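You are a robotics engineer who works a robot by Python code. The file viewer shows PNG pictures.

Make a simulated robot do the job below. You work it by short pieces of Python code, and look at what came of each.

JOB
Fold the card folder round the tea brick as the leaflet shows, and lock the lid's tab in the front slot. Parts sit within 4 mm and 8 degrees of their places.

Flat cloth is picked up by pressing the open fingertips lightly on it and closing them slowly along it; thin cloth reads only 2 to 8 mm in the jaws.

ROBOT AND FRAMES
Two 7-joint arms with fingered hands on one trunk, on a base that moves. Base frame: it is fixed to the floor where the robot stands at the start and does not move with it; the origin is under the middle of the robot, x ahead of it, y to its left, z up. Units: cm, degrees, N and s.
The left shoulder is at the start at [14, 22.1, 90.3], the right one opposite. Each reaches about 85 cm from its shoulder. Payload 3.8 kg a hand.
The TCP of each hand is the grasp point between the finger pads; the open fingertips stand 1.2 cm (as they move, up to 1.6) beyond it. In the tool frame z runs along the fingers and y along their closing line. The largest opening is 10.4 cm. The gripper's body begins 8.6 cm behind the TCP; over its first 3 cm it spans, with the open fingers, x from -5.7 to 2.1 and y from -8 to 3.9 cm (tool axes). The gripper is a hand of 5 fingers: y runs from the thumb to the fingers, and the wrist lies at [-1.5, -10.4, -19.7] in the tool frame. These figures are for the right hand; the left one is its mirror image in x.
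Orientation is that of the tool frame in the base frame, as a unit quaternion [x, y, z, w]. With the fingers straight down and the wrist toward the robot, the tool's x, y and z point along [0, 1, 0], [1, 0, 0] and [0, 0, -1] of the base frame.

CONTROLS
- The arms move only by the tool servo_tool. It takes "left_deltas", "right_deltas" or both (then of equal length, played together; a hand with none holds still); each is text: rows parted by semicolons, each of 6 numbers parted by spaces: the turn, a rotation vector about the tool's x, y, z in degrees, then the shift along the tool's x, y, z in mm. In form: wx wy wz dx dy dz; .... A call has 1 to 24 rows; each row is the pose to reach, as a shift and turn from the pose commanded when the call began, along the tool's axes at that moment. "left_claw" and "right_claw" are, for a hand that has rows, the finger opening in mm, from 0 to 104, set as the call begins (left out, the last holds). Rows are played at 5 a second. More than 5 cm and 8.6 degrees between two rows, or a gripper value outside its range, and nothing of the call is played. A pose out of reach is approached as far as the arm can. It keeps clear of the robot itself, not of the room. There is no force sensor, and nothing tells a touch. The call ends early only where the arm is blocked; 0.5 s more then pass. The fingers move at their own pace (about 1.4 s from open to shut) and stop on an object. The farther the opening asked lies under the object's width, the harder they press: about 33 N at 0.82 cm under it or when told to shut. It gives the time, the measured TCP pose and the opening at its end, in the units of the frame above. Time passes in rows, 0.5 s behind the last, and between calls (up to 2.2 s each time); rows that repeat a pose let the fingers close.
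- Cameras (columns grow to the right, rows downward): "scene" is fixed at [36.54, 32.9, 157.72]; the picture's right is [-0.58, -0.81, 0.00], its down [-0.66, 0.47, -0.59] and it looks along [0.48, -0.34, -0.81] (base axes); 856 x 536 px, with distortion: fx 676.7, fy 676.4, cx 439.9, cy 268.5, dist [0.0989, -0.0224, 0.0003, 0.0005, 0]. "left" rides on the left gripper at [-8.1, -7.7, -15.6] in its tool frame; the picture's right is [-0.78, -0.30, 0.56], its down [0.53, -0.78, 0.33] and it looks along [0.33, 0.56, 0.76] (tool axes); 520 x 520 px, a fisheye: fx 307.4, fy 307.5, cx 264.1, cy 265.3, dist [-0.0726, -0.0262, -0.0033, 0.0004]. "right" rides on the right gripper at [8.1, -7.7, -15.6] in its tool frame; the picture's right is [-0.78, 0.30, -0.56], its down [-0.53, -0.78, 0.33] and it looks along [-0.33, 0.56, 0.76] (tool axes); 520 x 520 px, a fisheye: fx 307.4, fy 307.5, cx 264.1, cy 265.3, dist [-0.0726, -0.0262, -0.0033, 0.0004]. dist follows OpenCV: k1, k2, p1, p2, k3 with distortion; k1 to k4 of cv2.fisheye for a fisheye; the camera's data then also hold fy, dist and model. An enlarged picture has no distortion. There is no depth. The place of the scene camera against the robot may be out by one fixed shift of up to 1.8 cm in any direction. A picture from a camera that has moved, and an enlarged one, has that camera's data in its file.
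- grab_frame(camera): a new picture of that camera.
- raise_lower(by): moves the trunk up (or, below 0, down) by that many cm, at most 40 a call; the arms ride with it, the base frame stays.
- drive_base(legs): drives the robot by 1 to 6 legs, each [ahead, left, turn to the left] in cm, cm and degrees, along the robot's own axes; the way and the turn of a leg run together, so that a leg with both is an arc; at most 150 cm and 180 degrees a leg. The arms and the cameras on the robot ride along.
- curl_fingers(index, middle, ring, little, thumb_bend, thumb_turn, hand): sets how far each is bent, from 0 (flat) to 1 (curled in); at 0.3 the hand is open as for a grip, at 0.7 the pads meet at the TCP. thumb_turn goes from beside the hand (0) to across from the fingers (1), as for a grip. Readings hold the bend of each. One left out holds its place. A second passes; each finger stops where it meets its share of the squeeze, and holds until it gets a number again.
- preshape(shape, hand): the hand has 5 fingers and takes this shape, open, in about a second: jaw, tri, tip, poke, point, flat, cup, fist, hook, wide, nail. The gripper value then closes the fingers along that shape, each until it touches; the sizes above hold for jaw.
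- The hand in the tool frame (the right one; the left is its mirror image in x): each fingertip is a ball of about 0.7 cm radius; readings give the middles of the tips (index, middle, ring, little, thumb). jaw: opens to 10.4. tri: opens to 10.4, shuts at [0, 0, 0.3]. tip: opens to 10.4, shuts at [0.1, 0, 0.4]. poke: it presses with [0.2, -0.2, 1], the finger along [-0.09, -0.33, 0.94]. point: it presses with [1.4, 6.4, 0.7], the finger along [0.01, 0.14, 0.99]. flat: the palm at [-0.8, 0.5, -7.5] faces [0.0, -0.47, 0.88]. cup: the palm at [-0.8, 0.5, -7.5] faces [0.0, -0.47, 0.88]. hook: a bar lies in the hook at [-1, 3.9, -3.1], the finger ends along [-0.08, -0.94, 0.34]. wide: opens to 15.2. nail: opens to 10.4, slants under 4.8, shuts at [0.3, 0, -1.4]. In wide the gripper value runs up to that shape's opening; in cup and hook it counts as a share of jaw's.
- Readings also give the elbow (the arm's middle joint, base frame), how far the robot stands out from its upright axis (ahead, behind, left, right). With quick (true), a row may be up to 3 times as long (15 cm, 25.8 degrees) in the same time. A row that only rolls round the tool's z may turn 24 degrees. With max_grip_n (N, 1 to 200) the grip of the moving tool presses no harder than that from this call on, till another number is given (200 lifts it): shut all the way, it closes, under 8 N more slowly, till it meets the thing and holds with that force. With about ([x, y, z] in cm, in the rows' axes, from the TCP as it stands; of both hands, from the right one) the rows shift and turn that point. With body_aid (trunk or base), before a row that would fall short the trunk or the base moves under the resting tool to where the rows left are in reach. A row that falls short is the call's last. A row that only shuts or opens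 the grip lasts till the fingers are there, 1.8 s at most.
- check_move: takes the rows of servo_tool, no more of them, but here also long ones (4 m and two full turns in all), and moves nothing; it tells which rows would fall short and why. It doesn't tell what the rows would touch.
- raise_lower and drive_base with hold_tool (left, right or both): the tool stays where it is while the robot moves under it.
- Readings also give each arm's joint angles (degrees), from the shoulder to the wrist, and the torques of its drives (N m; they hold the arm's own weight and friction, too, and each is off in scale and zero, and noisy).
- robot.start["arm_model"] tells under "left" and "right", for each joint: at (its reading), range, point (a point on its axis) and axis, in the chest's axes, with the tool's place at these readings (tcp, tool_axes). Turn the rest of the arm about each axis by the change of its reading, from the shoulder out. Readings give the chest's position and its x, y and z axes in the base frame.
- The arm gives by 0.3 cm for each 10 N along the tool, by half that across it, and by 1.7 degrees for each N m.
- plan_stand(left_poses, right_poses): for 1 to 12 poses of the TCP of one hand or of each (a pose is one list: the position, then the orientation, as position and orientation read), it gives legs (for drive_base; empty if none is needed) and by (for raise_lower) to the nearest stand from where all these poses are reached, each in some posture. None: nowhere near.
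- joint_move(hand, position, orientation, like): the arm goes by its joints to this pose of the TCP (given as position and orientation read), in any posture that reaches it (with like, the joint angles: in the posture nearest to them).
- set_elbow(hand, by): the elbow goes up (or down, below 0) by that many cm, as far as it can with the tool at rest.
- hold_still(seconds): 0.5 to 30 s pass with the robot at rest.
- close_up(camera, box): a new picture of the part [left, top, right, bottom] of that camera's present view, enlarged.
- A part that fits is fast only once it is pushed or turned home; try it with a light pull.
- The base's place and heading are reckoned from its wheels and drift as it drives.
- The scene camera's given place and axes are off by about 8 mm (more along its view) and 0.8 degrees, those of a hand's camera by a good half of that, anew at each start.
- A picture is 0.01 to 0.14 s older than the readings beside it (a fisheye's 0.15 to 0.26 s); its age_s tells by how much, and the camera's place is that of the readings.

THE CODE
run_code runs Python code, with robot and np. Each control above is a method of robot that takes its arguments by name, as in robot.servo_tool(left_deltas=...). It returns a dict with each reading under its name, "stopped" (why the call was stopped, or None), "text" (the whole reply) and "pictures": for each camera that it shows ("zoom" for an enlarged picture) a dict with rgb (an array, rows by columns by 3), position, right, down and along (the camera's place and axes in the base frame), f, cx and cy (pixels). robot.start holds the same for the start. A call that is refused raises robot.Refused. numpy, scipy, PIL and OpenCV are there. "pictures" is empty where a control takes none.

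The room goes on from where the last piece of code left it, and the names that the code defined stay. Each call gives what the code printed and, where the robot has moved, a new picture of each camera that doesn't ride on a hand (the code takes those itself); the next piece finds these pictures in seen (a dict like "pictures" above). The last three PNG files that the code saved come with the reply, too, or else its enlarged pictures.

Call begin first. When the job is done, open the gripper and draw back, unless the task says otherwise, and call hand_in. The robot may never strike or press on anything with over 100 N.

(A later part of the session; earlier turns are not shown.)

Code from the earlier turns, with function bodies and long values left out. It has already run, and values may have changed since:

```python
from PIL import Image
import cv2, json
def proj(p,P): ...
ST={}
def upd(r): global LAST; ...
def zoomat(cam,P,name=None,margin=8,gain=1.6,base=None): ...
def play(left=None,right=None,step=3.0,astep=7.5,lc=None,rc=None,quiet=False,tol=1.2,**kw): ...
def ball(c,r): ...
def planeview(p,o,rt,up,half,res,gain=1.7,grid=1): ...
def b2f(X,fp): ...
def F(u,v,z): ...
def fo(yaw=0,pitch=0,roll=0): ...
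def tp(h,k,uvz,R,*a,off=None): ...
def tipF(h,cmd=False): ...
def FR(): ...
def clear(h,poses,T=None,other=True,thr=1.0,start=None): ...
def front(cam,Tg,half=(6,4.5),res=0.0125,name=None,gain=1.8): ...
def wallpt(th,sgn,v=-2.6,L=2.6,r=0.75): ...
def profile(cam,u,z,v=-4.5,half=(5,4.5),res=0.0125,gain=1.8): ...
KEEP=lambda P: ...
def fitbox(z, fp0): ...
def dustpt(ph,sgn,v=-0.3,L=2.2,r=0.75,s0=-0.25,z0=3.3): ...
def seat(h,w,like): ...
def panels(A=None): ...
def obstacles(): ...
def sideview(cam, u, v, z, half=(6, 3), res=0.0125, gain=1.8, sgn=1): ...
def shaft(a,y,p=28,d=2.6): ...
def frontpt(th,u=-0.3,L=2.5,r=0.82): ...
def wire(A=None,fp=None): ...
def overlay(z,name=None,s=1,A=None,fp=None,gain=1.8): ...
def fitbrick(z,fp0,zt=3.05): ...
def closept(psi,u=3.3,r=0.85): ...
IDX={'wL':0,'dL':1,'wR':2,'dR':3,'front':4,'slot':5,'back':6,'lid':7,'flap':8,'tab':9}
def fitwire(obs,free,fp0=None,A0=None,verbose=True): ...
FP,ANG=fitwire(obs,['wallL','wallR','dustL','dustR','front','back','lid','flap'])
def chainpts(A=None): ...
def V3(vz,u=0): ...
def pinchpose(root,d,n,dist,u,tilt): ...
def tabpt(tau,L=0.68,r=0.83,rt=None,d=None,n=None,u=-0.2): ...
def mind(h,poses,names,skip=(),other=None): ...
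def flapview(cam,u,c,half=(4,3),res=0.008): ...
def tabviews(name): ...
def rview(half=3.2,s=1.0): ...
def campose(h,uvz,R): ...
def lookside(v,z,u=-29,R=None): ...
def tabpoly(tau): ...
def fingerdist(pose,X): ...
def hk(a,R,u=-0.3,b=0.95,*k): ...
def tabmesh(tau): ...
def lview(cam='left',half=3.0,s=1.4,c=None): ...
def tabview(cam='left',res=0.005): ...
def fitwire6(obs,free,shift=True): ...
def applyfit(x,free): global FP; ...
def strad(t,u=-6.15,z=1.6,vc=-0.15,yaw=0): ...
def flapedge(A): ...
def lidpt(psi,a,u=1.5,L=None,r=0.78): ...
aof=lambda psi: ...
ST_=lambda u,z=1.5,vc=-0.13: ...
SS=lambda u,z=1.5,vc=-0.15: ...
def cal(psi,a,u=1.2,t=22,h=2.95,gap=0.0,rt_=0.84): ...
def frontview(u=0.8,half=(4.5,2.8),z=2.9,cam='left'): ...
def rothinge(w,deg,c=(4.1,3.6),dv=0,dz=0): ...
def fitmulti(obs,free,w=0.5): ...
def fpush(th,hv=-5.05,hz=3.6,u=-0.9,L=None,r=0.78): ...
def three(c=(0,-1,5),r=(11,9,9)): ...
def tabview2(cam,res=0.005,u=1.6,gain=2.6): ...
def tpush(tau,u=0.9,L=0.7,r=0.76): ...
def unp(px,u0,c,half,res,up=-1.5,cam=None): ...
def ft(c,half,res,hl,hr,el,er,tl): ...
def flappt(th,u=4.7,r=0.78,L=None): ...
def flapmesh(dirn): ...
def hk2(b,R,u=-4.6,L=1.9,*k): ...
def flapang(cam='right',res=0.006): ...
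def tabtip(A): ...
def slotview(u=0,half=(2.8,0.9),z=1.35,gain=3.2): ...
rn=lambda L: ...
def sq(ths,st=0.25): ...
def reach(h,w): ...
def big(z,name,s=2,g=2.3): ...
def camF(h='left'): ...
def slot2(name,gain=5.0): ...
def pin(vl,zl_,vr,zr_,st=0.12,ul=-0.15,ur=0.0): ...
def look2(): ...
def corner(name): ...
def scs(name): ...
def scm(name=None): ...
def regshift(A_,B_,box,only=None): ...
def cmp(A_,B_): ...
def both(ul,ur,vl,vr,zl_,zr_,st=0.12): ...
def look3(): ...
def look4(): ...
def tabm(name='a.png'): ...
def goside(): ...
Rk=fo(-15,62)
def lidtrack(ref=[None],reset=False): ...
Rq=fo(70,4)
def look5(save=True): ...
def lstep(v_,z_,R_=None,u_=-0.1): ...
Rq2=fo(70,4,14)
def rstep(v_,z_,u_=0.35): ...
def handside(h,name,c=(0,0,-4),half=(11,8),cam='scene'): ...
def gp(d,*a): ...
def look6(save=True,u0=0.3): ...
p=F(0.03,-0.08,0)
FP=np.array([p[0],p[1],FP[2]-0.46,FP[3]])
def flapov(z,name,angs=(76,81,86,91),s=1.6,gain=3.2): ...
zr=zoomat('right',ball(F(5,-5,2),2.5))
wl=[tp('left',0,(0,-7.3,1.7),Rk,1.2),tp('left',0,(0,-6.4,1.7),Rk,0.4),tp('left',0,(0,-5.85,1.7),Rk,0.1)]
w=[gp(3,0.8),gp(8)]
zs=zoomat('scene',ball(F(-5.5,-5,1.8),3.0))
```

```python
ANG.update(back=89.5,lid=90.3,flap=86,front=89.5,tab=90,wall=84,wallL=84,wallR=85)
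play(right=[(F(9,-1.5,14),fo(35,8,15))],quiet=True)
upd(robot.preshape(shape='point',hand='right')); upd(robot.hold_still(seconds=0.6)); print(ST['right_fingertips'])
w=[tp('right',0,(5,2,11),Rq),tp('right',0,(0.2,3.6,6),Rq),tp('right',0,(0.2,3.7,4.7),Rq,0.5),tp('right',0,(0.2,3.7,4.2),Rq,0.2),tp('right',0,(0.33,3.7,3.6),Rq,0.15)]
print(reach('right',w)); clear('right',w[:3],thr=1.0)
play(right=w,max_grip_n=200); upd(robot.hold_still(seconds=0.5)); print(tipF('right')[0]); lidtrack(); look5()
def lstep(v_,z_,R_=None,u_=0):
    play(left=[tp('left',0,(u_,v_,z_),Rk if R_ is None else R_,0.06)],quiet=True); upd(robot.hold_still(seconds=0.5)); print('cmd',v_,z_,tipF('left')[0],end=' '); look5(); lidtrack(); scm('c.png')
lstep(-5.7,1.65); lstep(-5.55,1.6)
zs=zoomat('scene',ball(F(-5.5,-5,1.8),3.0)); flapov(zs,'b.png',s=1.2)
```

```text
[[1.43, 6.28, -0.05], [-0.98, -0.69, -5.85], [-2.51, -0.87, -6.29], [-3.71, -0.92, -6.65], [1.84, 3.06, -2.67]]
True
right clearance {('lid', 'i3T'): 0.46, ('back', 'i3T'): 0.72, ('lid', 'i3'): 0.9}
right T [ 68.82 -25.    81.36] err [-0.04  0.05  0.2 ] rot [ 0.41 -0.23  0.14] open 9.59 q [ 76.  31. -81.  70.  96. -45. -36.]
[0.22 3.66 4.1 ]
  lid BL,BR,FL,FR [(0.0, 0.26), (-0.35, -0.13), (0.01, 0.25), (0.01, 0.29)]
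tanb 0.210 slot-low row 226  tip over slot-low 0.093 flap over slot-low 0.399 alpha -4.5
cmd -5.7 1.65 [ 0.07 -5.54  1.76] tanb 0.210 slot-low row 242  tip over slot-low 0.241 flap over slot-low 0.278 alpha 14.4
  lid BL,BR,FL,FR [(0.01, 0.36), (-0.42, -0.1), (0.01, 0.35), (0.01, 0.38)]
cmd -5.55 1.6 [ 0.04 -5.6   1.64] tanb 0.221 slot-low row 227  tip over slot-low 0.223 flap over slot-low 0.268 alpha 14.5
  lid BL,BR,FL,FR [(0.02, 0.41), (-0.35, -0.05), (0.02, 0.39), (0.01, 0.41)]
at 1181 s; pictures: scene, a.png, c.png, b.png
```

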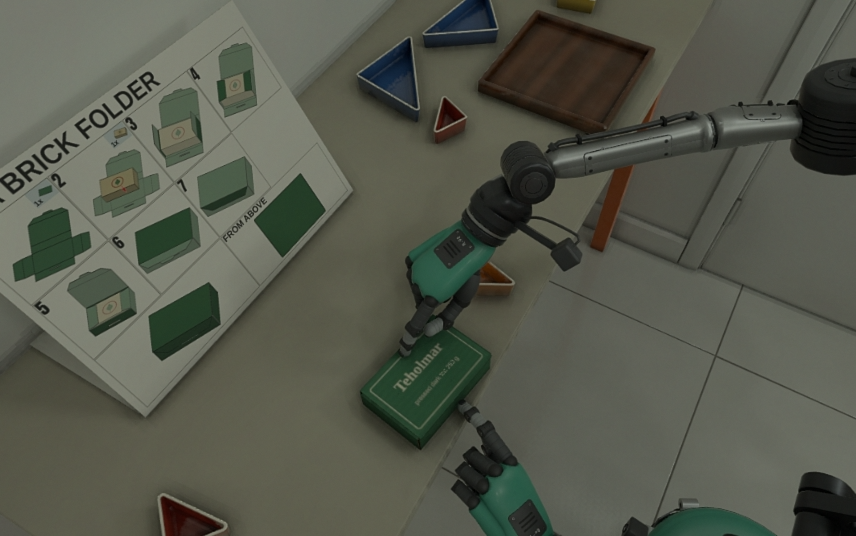

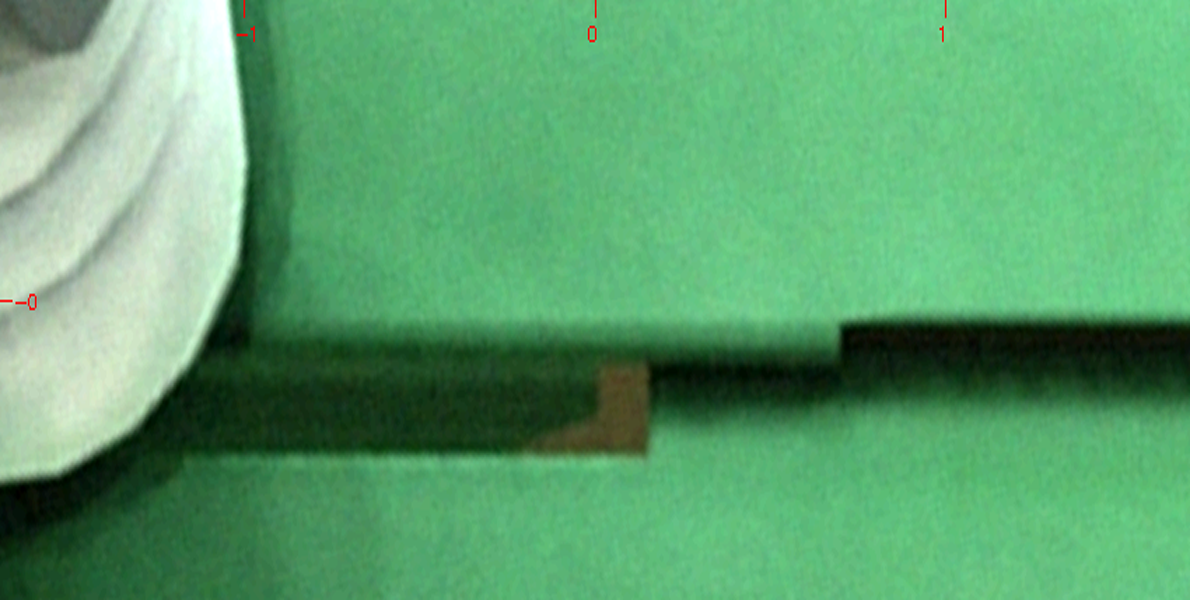

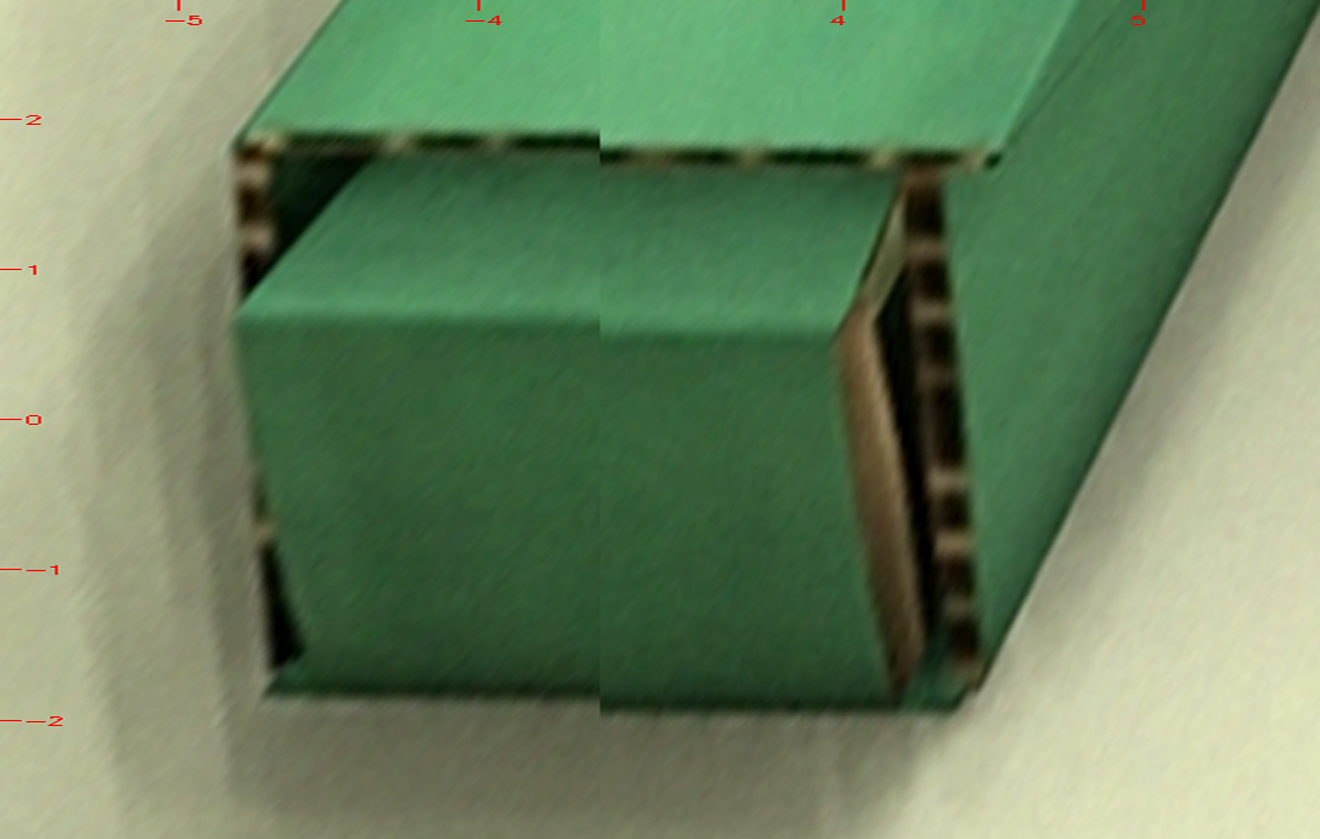

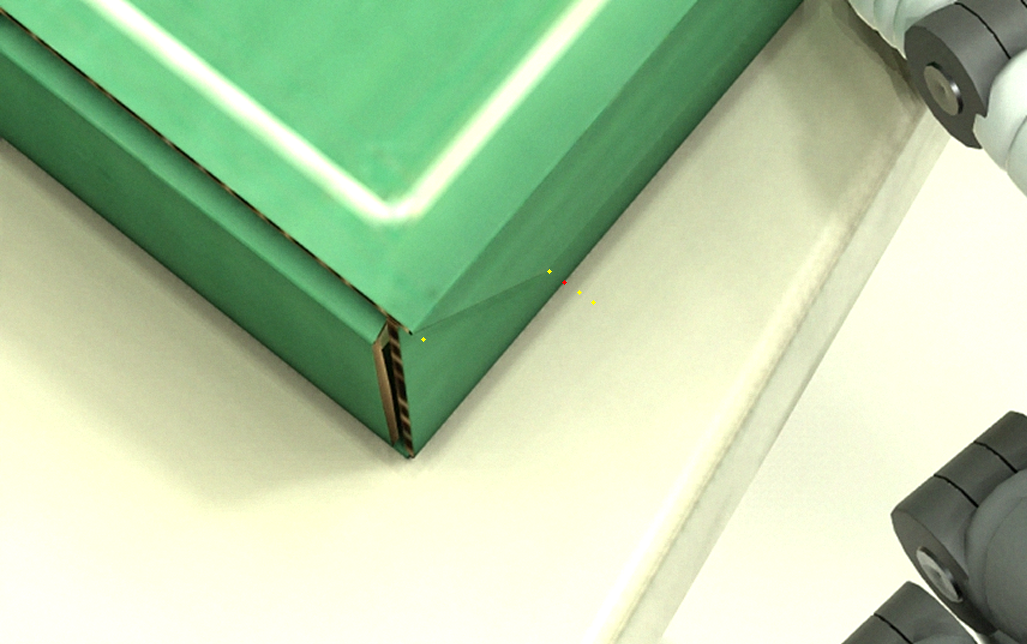

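```python
def flapang(name=None,cam='scene',side=-1):
    z=zoomat(cam,ball(F(side*5.8,-4.95,2.5),2.2)); U=FR()[:,0]; Z=np.array([0,0,1.])
    # plane v=-4.96 ; edge runs from (6.79,3.6) to (4.8,1.39)
    d=(-side*1.99*U-2.21*Z); d/=np.linalg.norm(d); n=(side*2.21*U-1.99*Z); n/=np.linalg.norm(n)
    im=planeview(z,F(side*5.8,-4.96,2.5),d,n,(2.0,1.0),0.005,3.0,grid=0); g=cv2.GaussianBlur(im[:,:,1].astype(np.float32),(0,0),sigmaX=10,sigmaY=2.0)
    xs=np.arange(220,620,10); best=None
    gy=np.abs(np.gradient(g,axis=0))
    for s in np.arange(-0.45,0.45,0.002):
        for y0 in range(60,340):
            yy=np.clip(np.round(y0+s*(xs-420)).astype(int),0,399); sc=gy[yy,xs].sum()
            if best is None or sc>best[0]: best=(sc,s,y0)
    _,s,y0=best; ys=[]
    for x in xs:
        k=int(round(y0+s*(x-420))); w=gy[k-6:k+7,x]**2; ys.append((w*np.arange(k-6,k+7)).sum()/w.sum())
    s,b=np.polyfit(xs,ys,1); out=[]
    for a in np.arange(76,100,2.0):
        t=np.radians(a); A=F(side*6.79,-4.96,3.6); B=F(side*4.8,-4.96-2.21*np.cos(t),3.6-2.21*np.sin(t)); c=z['position']; N=FR()[:,1]
        Bp=c+(B-c)*((A-c)@N)/((B-c)@N); out.append((-((Bp-A)@n)/((Bp-A)@d),a))
    out=np.array(sorted(out)); a=np.interp(s,out[:,0],out[:,1]); print('flap world angle %.1f'%a,'rms',np.std(ys-(s*xs+b)).round(2))
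    if name:
        for x in xs[::4]: cv2.circle(im,(int(x),int(s*x+b)),1,(255,0,0),-1)
        Image.fromarray(im).save(name)
    return a
flapang('a.png'); flapang('b.png','right',1)
```

```text
flap world angle 88.2 rms 0.91
flap world angle 88.9 rms 1.26
at 1181 s; pictures: a.png, b.png
```

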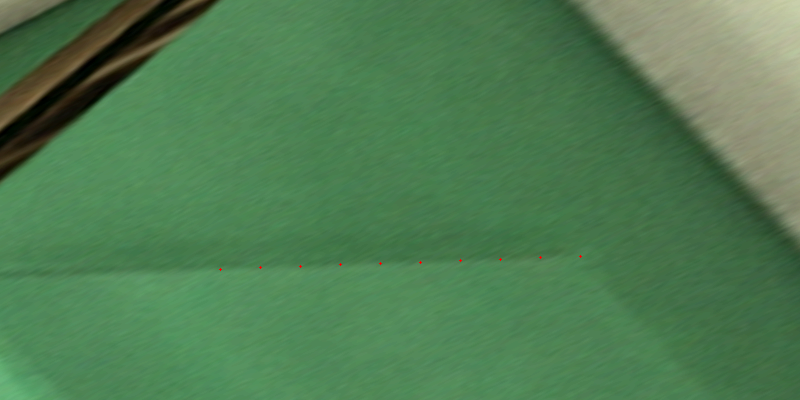

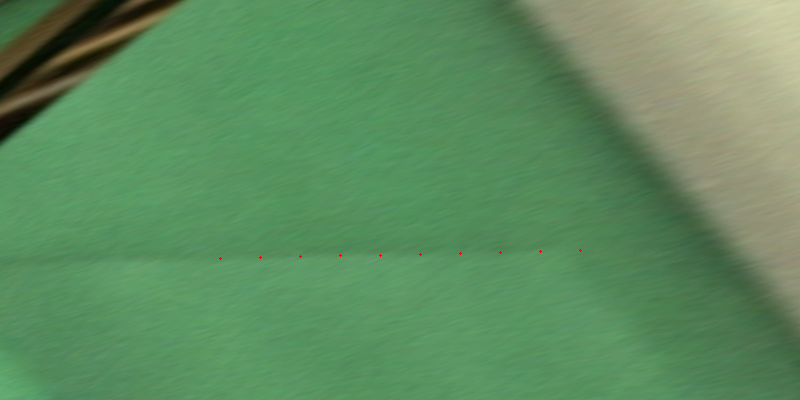

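```python
def rstep(v_,z_,u_=0.33):
    play(right=[tp('right',0,(u_,v_,z_),Rq,0.06)],quiet=True); upd(robot.hold_still(seconds=0.5)); print('right',v_,z_,tipF('right')[0],tipF('left')[0],end=' '); lidtrack(); look5(); scm('c.png'); flapang()
rstep(3.45,3.5); rstep(3.25,3.45)
```

```text
right 3.45 3.5 [0.38 3.53 4.17] [ 0.17 -5.68  1.52]   lid BL,BR,FL,FR [(0.02, 0.41), (-0.36, -0.24), (0.0, 0.39), (-0.01, 0.39)]
tanb 0.220 slot-low row 231  tip over slot-low 0.231 flap over slot-low 0.236 alpha 17.1
flap world angle 88.2 rms 0.92
right 3.25 3.45 [0.32 3.26 4.08] [ 0.21 -5.5   1.44]   lid BL,BR,FL,FR [(0.02, 0.41), (-0.33, -0.4), (0.0, 0.39), (-0.01, 0.39)]
tanb 0.220 slot-low row 233  tip over slot-low 0.227 flap over slot-low 0.233 alpha 17.1
flap world angle 88.5 rms 0.64
at 1185 s; pictures: scene, a.png, c.png
```

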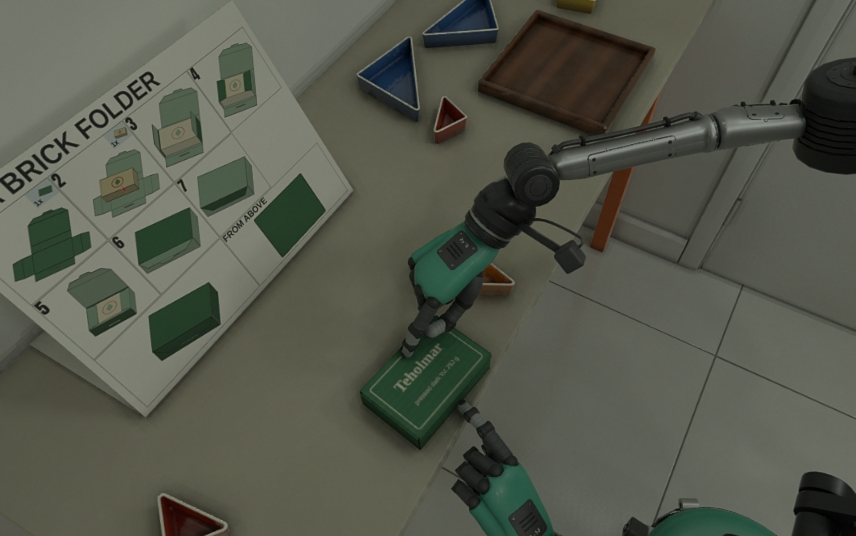

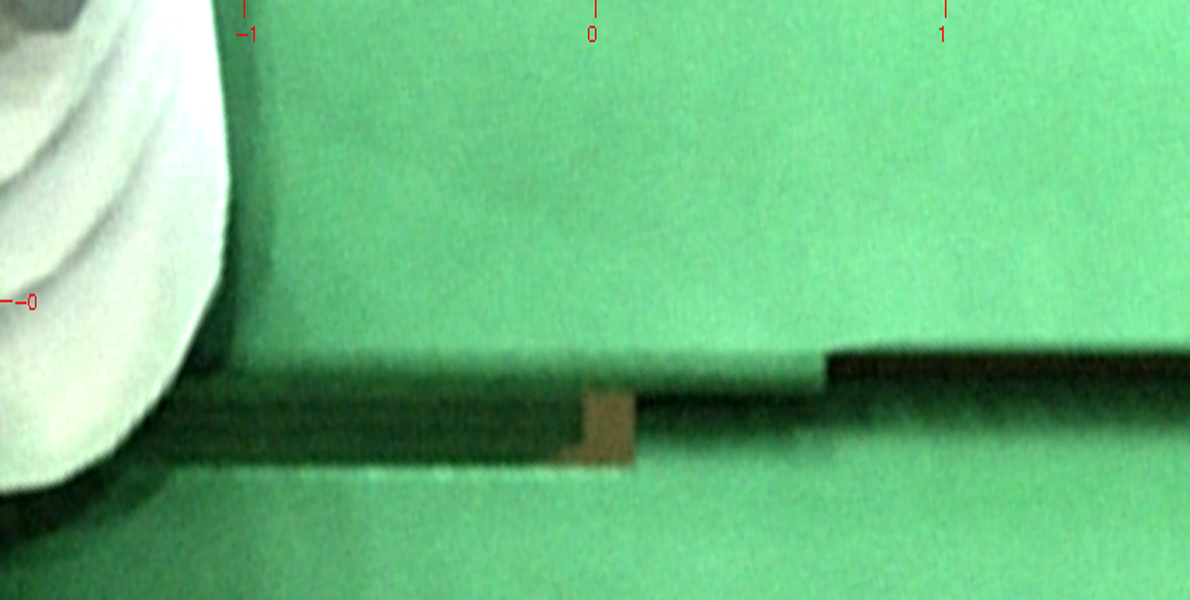

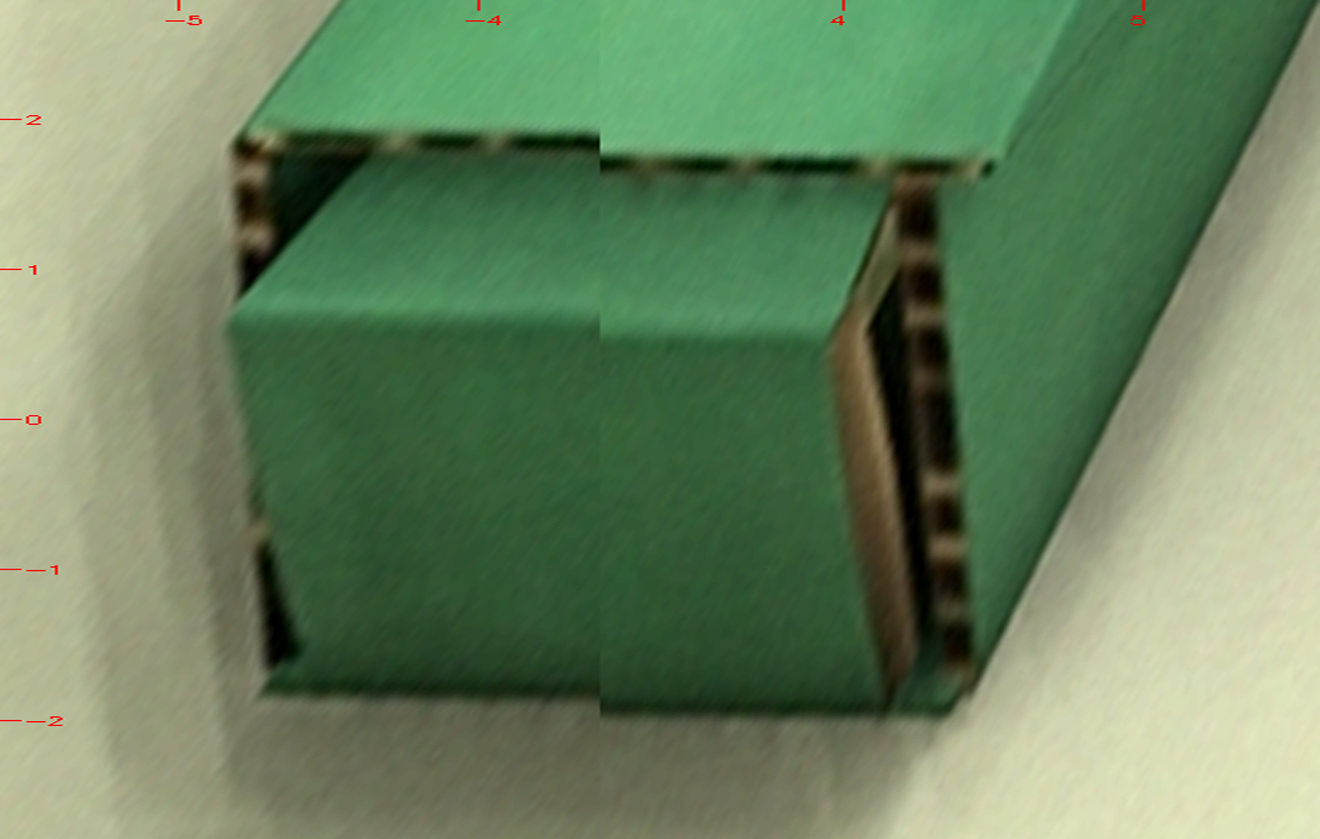

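```python
play(left=[tp('left',0,(0,-6.0,1.62),Rk,0.05),tp('left',0,(0,-7.0,1.62),Rk,0.3)],quiet=True); upd(robot.hold_still(seconds=0.5)); lidtrack(); look5(); flapang(); scm('b.png')
play(right=[tp('right',0,(0.33,3.35,3.9),Rq,0.08),tp('right',0,(0.25,3.4,4.5),Rq,0.12),tp('right',0,(0.2,3.4,6.5),Rq,0.7)],quiet=True); upd(robot.hold_still(seconds=1.0)); lidtrack(); look5(); flapang(); scm('c.png')
```

```text
lid BL,BR,FL,FR [(0.01, 0.18), (-0.41, -0.58), (-0.01, 0.16), (-0.02, 0.16)]
tanb 0.204 slot-low row 227  tip over slot-low 0.216 flap over slot-low 0.269 alpha 13.0
flap world angle 88.5 rms 0.45
  lid BL,BR,FL,FR [(0.01, 0.17), (-0.6, -0.81), (0.01, 0.16), (0.0, 0.17)]
tanb 0.201 slot-low row 216  tip over slot-low 0.040 flap over slot-low 0.329 alpha -3.9
flap world angle 88.2 rms 0.41
at 1193 s; pictures: scene, b.png, a.png, c.png
```

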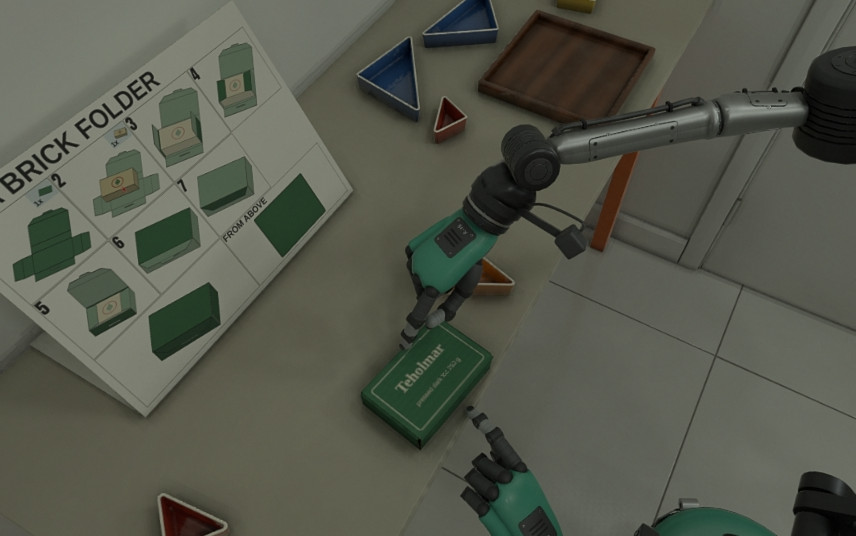

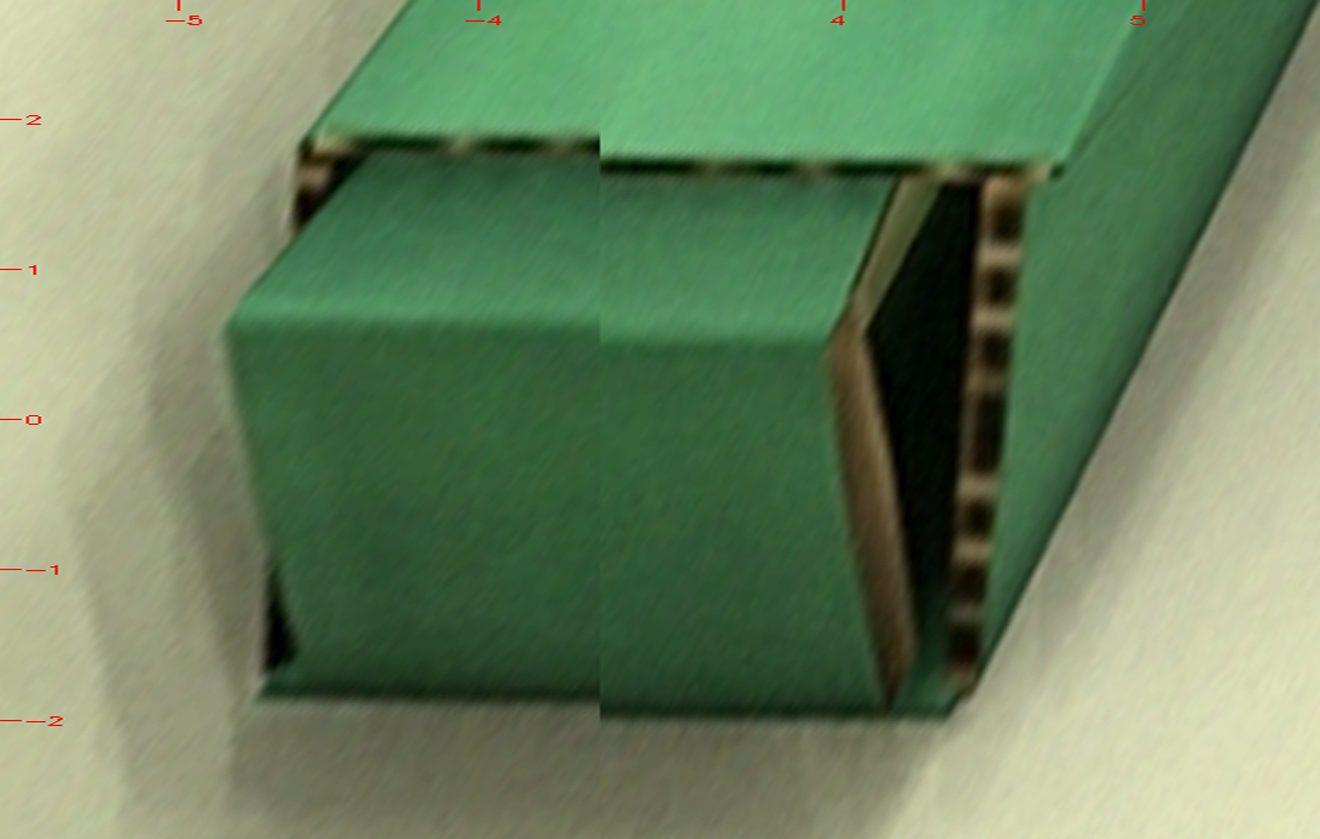

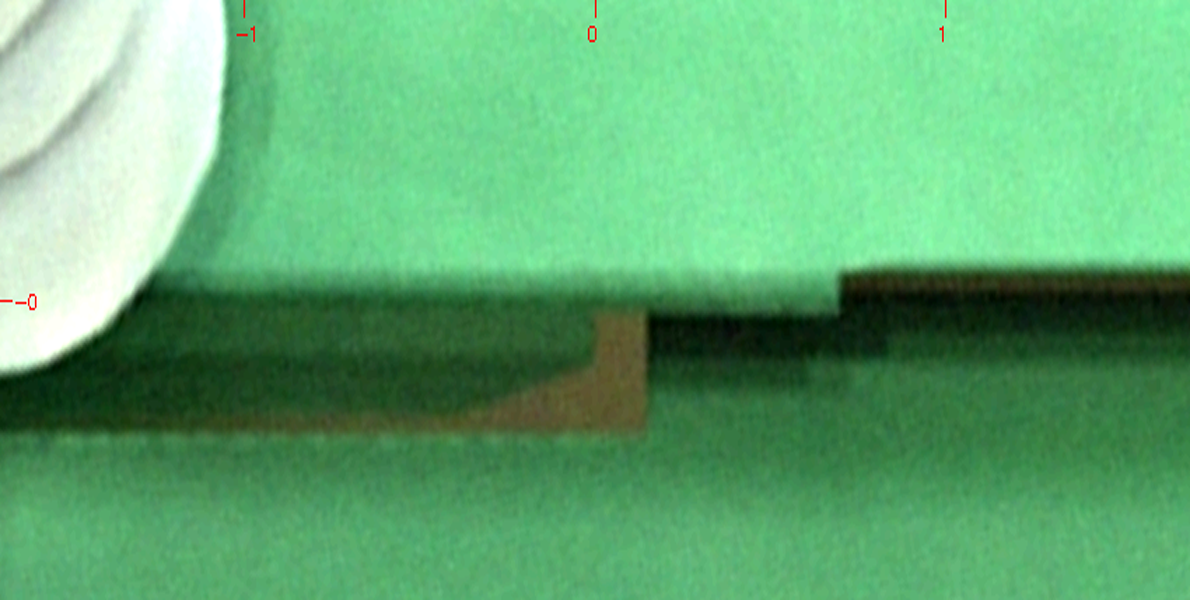

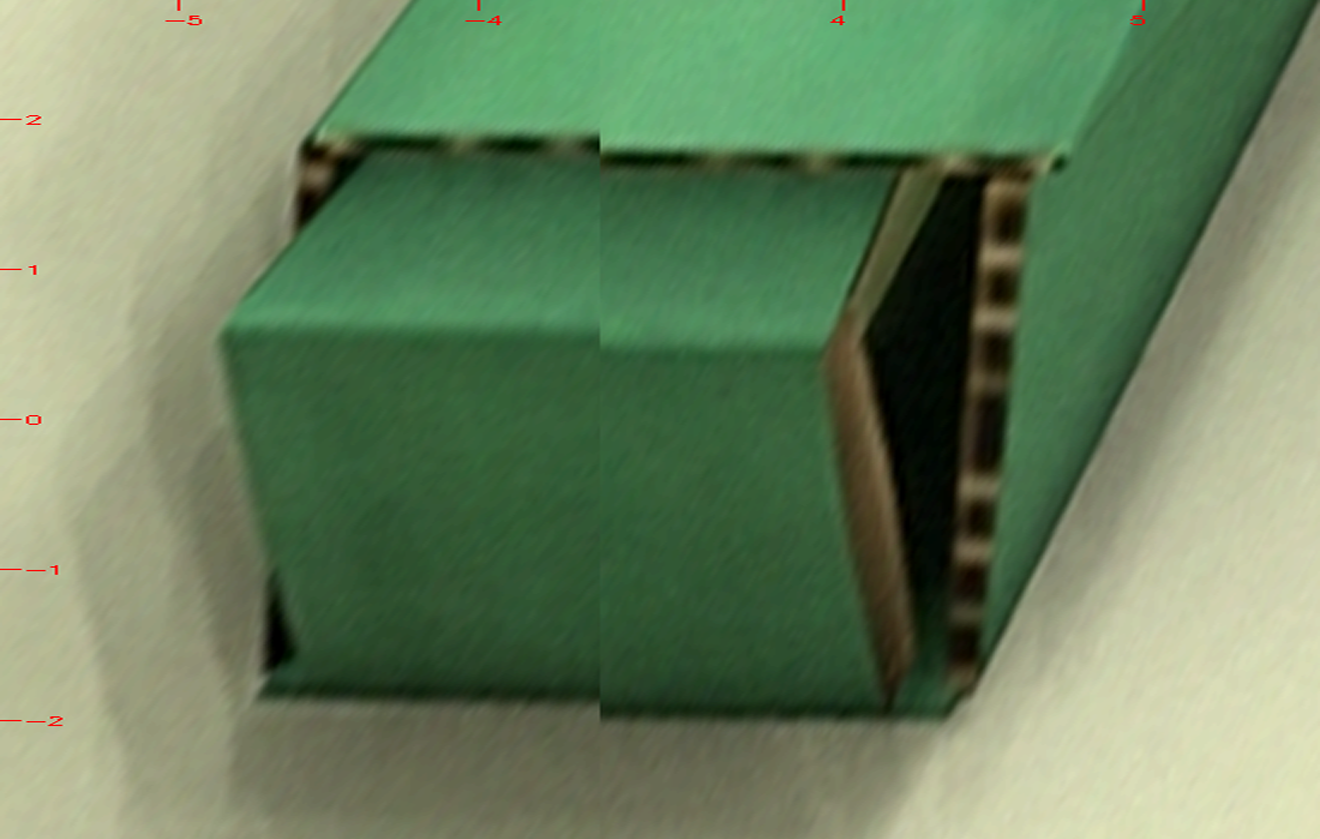

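```python
ANG.update(back=92,lid=88.5,flap=88,front=87,tab=88)
p=F(0.0,0.09,0); FP=np.array([p[0],p[1],FP[2],FP[3]])
w=[tp('right',0,(0.2,5.7,6),Rq2),tp('right',0,(0.2,5.7,3.15),Rq2,0.6),tp('right',0,(0.2,5.15,3.15),Rq2,0.15)]
wl=[tp('left',0,(0,-6.1,1.66),Rk,0.3),tp('left',0,(0,-5.9,1.66),Rk,0.1)]
print(reach('right',w)); clear('right',w,thr=0.6)
play(right=w,left=wl); upd(robot.hold_still(seconds=0.5)); lidtrack(reset=True); flapang()
def both(vl,vr):
    play(left=[tp('left',0,(0,vl,1.66),Rk,0.05)],right=[tp('right',0,(0.2,vr,3.15),Rq2,0.05)],quiet=True); upd(robot.hold_still(seconds=0.5)); print(vl,vr,tipF('left')[0],tipF('right')[0]); lidtrack(); look5(); scm('c.png'); return flapang()
for vl,vr in((-5.8,5.0),(-5.72,4.88),(-5.66,4.78),(-5.6,4.7)):
    if both(vl,vr)>91.3: break
```

```text
True
right clearance {('back', 'i3T'): 0.12, ('back', 'i3'): 0.26, ('lid', 'i3T'): 0.25, ('brick', 'i3T'): 0.43, ('lid', 'i3'): 0.34}
left T [ 59.   -14.56  73.94] err [ 0.    0.03 -0.1 ] rot [-0.11 -0.05 -0.04] open 0.01 q [  -6.   -2.  -10.   87.  152.  -28. -156.]
right T [ 70.33 -25.07  80.41] err [0.04 0.04 0.03] rot [-0.03  0.01  0.16] open 0.0 q [ 76.  19. -76.  43. 111. -59. -50.]

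flap world angle 88.0 rms 0.38
-5.8 5.0 [ 0.11 -5.79  1.45] [0.44 5.01 3.2 ]
  lid BL,BR,FL,FR [(0.02, 0.07), (0.02, -0.04), (0.01, 0.07), (0.0, 0.05)]
tanb 0.219 slot-low row 217  tip over slot-low 0.269 flap over slot-low 0.321 alpha 13.9
flap world angle 88.2 rms 0.28
-5.72 4.88 [ 0.1  -5.52  1.65] [0.31 5.12 3.22]
  lid BL,BR,FL,FR [(0.01, 0.07), (0.01, -0.48), (-0.02, 0.06), (-0.03, 0.02)]
tanb 0.212 slot-low row 224  tip over slot-low 0.260 flap over slot-low 0.292 alpha 14.9
flap world angle 89.0 rms 0.26
-5.66 4.78 [-0.02 -5.57  1.6 ] [0.36 4.75 3.39]
  lid BL,BR,FL,FR [(0.06, 0.01), (0.06, -0.16), (0.0, 0.0), (0.0, -0.08)]
tanb 0.215 slot-low row 222  tip over slot-low 0.038 flap over slot-low 0.290 alpha -0.3
flap world angle 90.9 rms 0.51
-5.6 4.7 [ 0.09 -5.6   1.65] [0.48 4.95 3.1 ]
  lid BL,BR,FL,FR [(0.1, 0.05), (0.09, -0.14), (0.01, 0.06), (0.01, -0.11)]
tanb 0.222 slot-low row 225  tip over slot-low 0.133 flap over slot-low 0.365 alpha 1.5
flap world angle 92.7 rms 1.05
at 1202 s; pictures: scene, a.png, c.png
```

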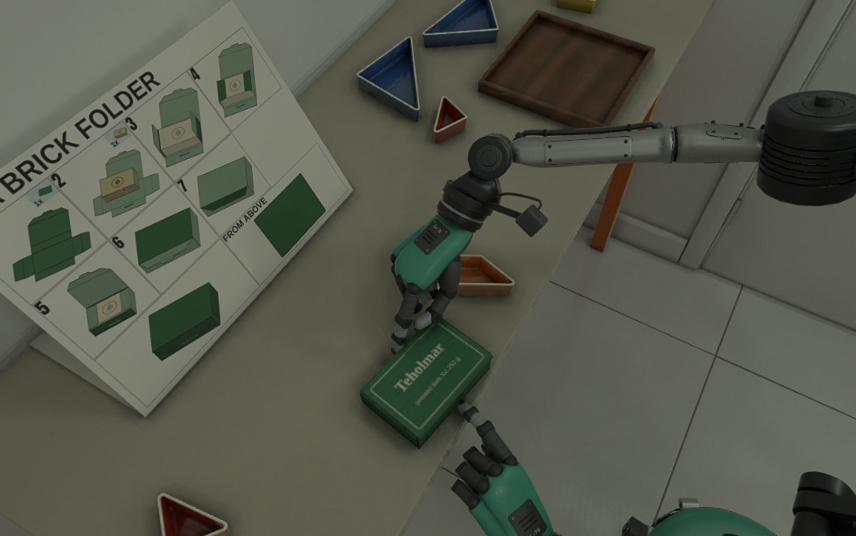

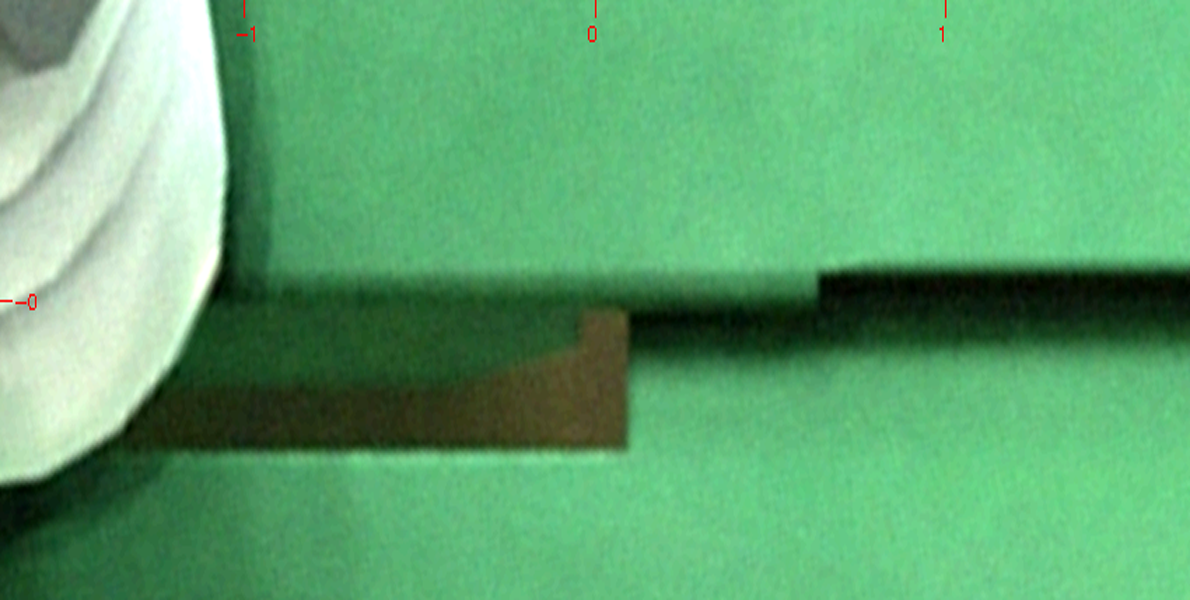

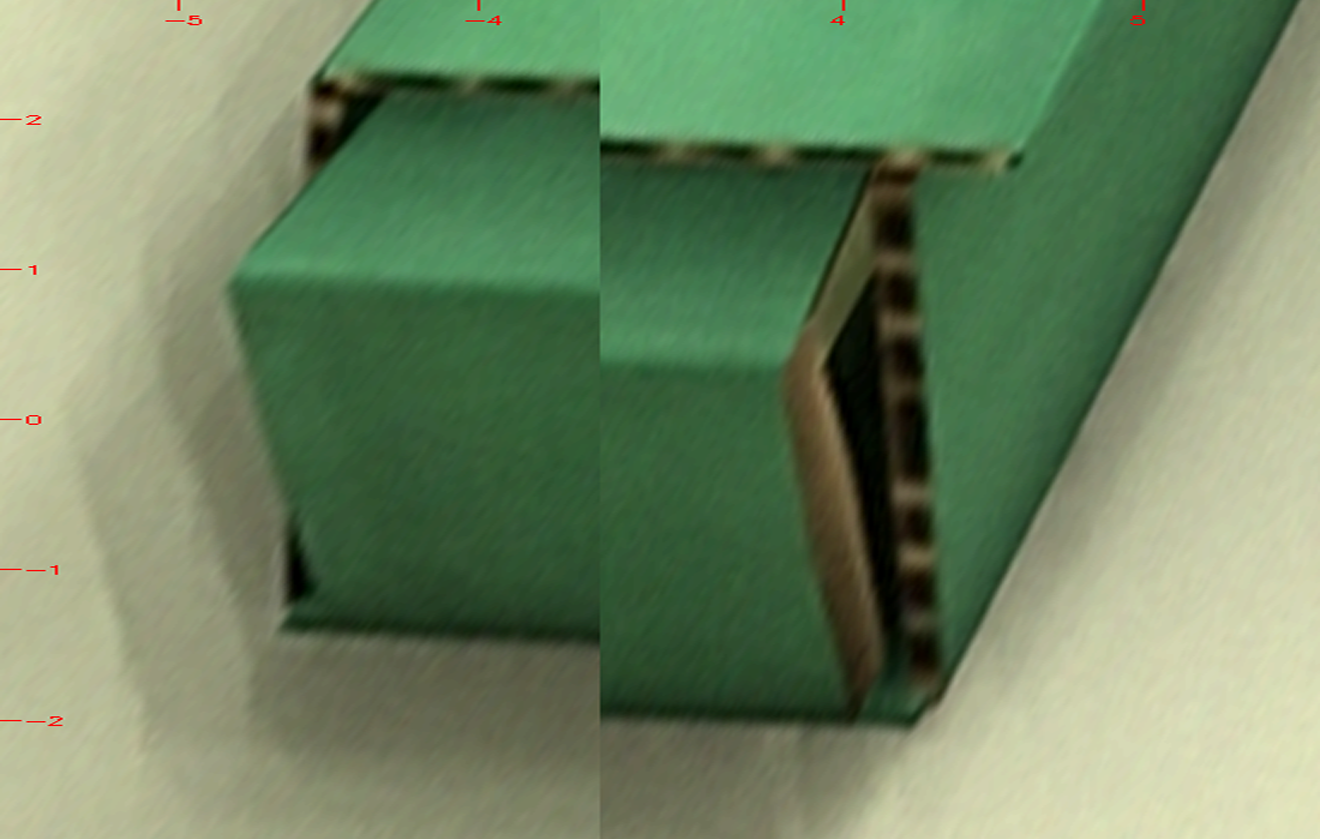

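```python
play(left=[tp('left',0,(0,-5.95,1.66),Rk,0.06),tp('left',0,(0,-7,1.66),Rk,0.3)],right=[tp('right',0,(0.2,5.3,3.15),Rq2,0.1),tp('right',0,(0.2,5.8,3.3),Rq2,0.3),tp('right',0,(0.2,5.8,7),Rq2,1.0),tp('right',0,(9,2,12),Rq)],quiet=True); upd(robot.hold_still(seconds=1.0)); lidtrack()
def refit(it=2,verbose=True):
    # fit box yaw/position from base outline is hard; use the lid's printed frame corners against the last reference
    pass
look5(); flapang(); scm('c.png'); z=zoomat('scene',ball(F(0,-1,2),10)); overlay(z,'b.png',1.6,gain=2.1)
```

```text
lid BL,BR,FL,FR [(0.09, -0.05), (0.09, -0.23), (-0.02, -0.03), (-0.02, -0.24)]
tanb 0.199 slot-low row 224  tip over slot-low 0.176 flap over slot-low 0.378 alpha 2.2
flap world angle 93.4 rms 1.01
at 1207 s; pictures: scene, a.png, c.png, b.png
```

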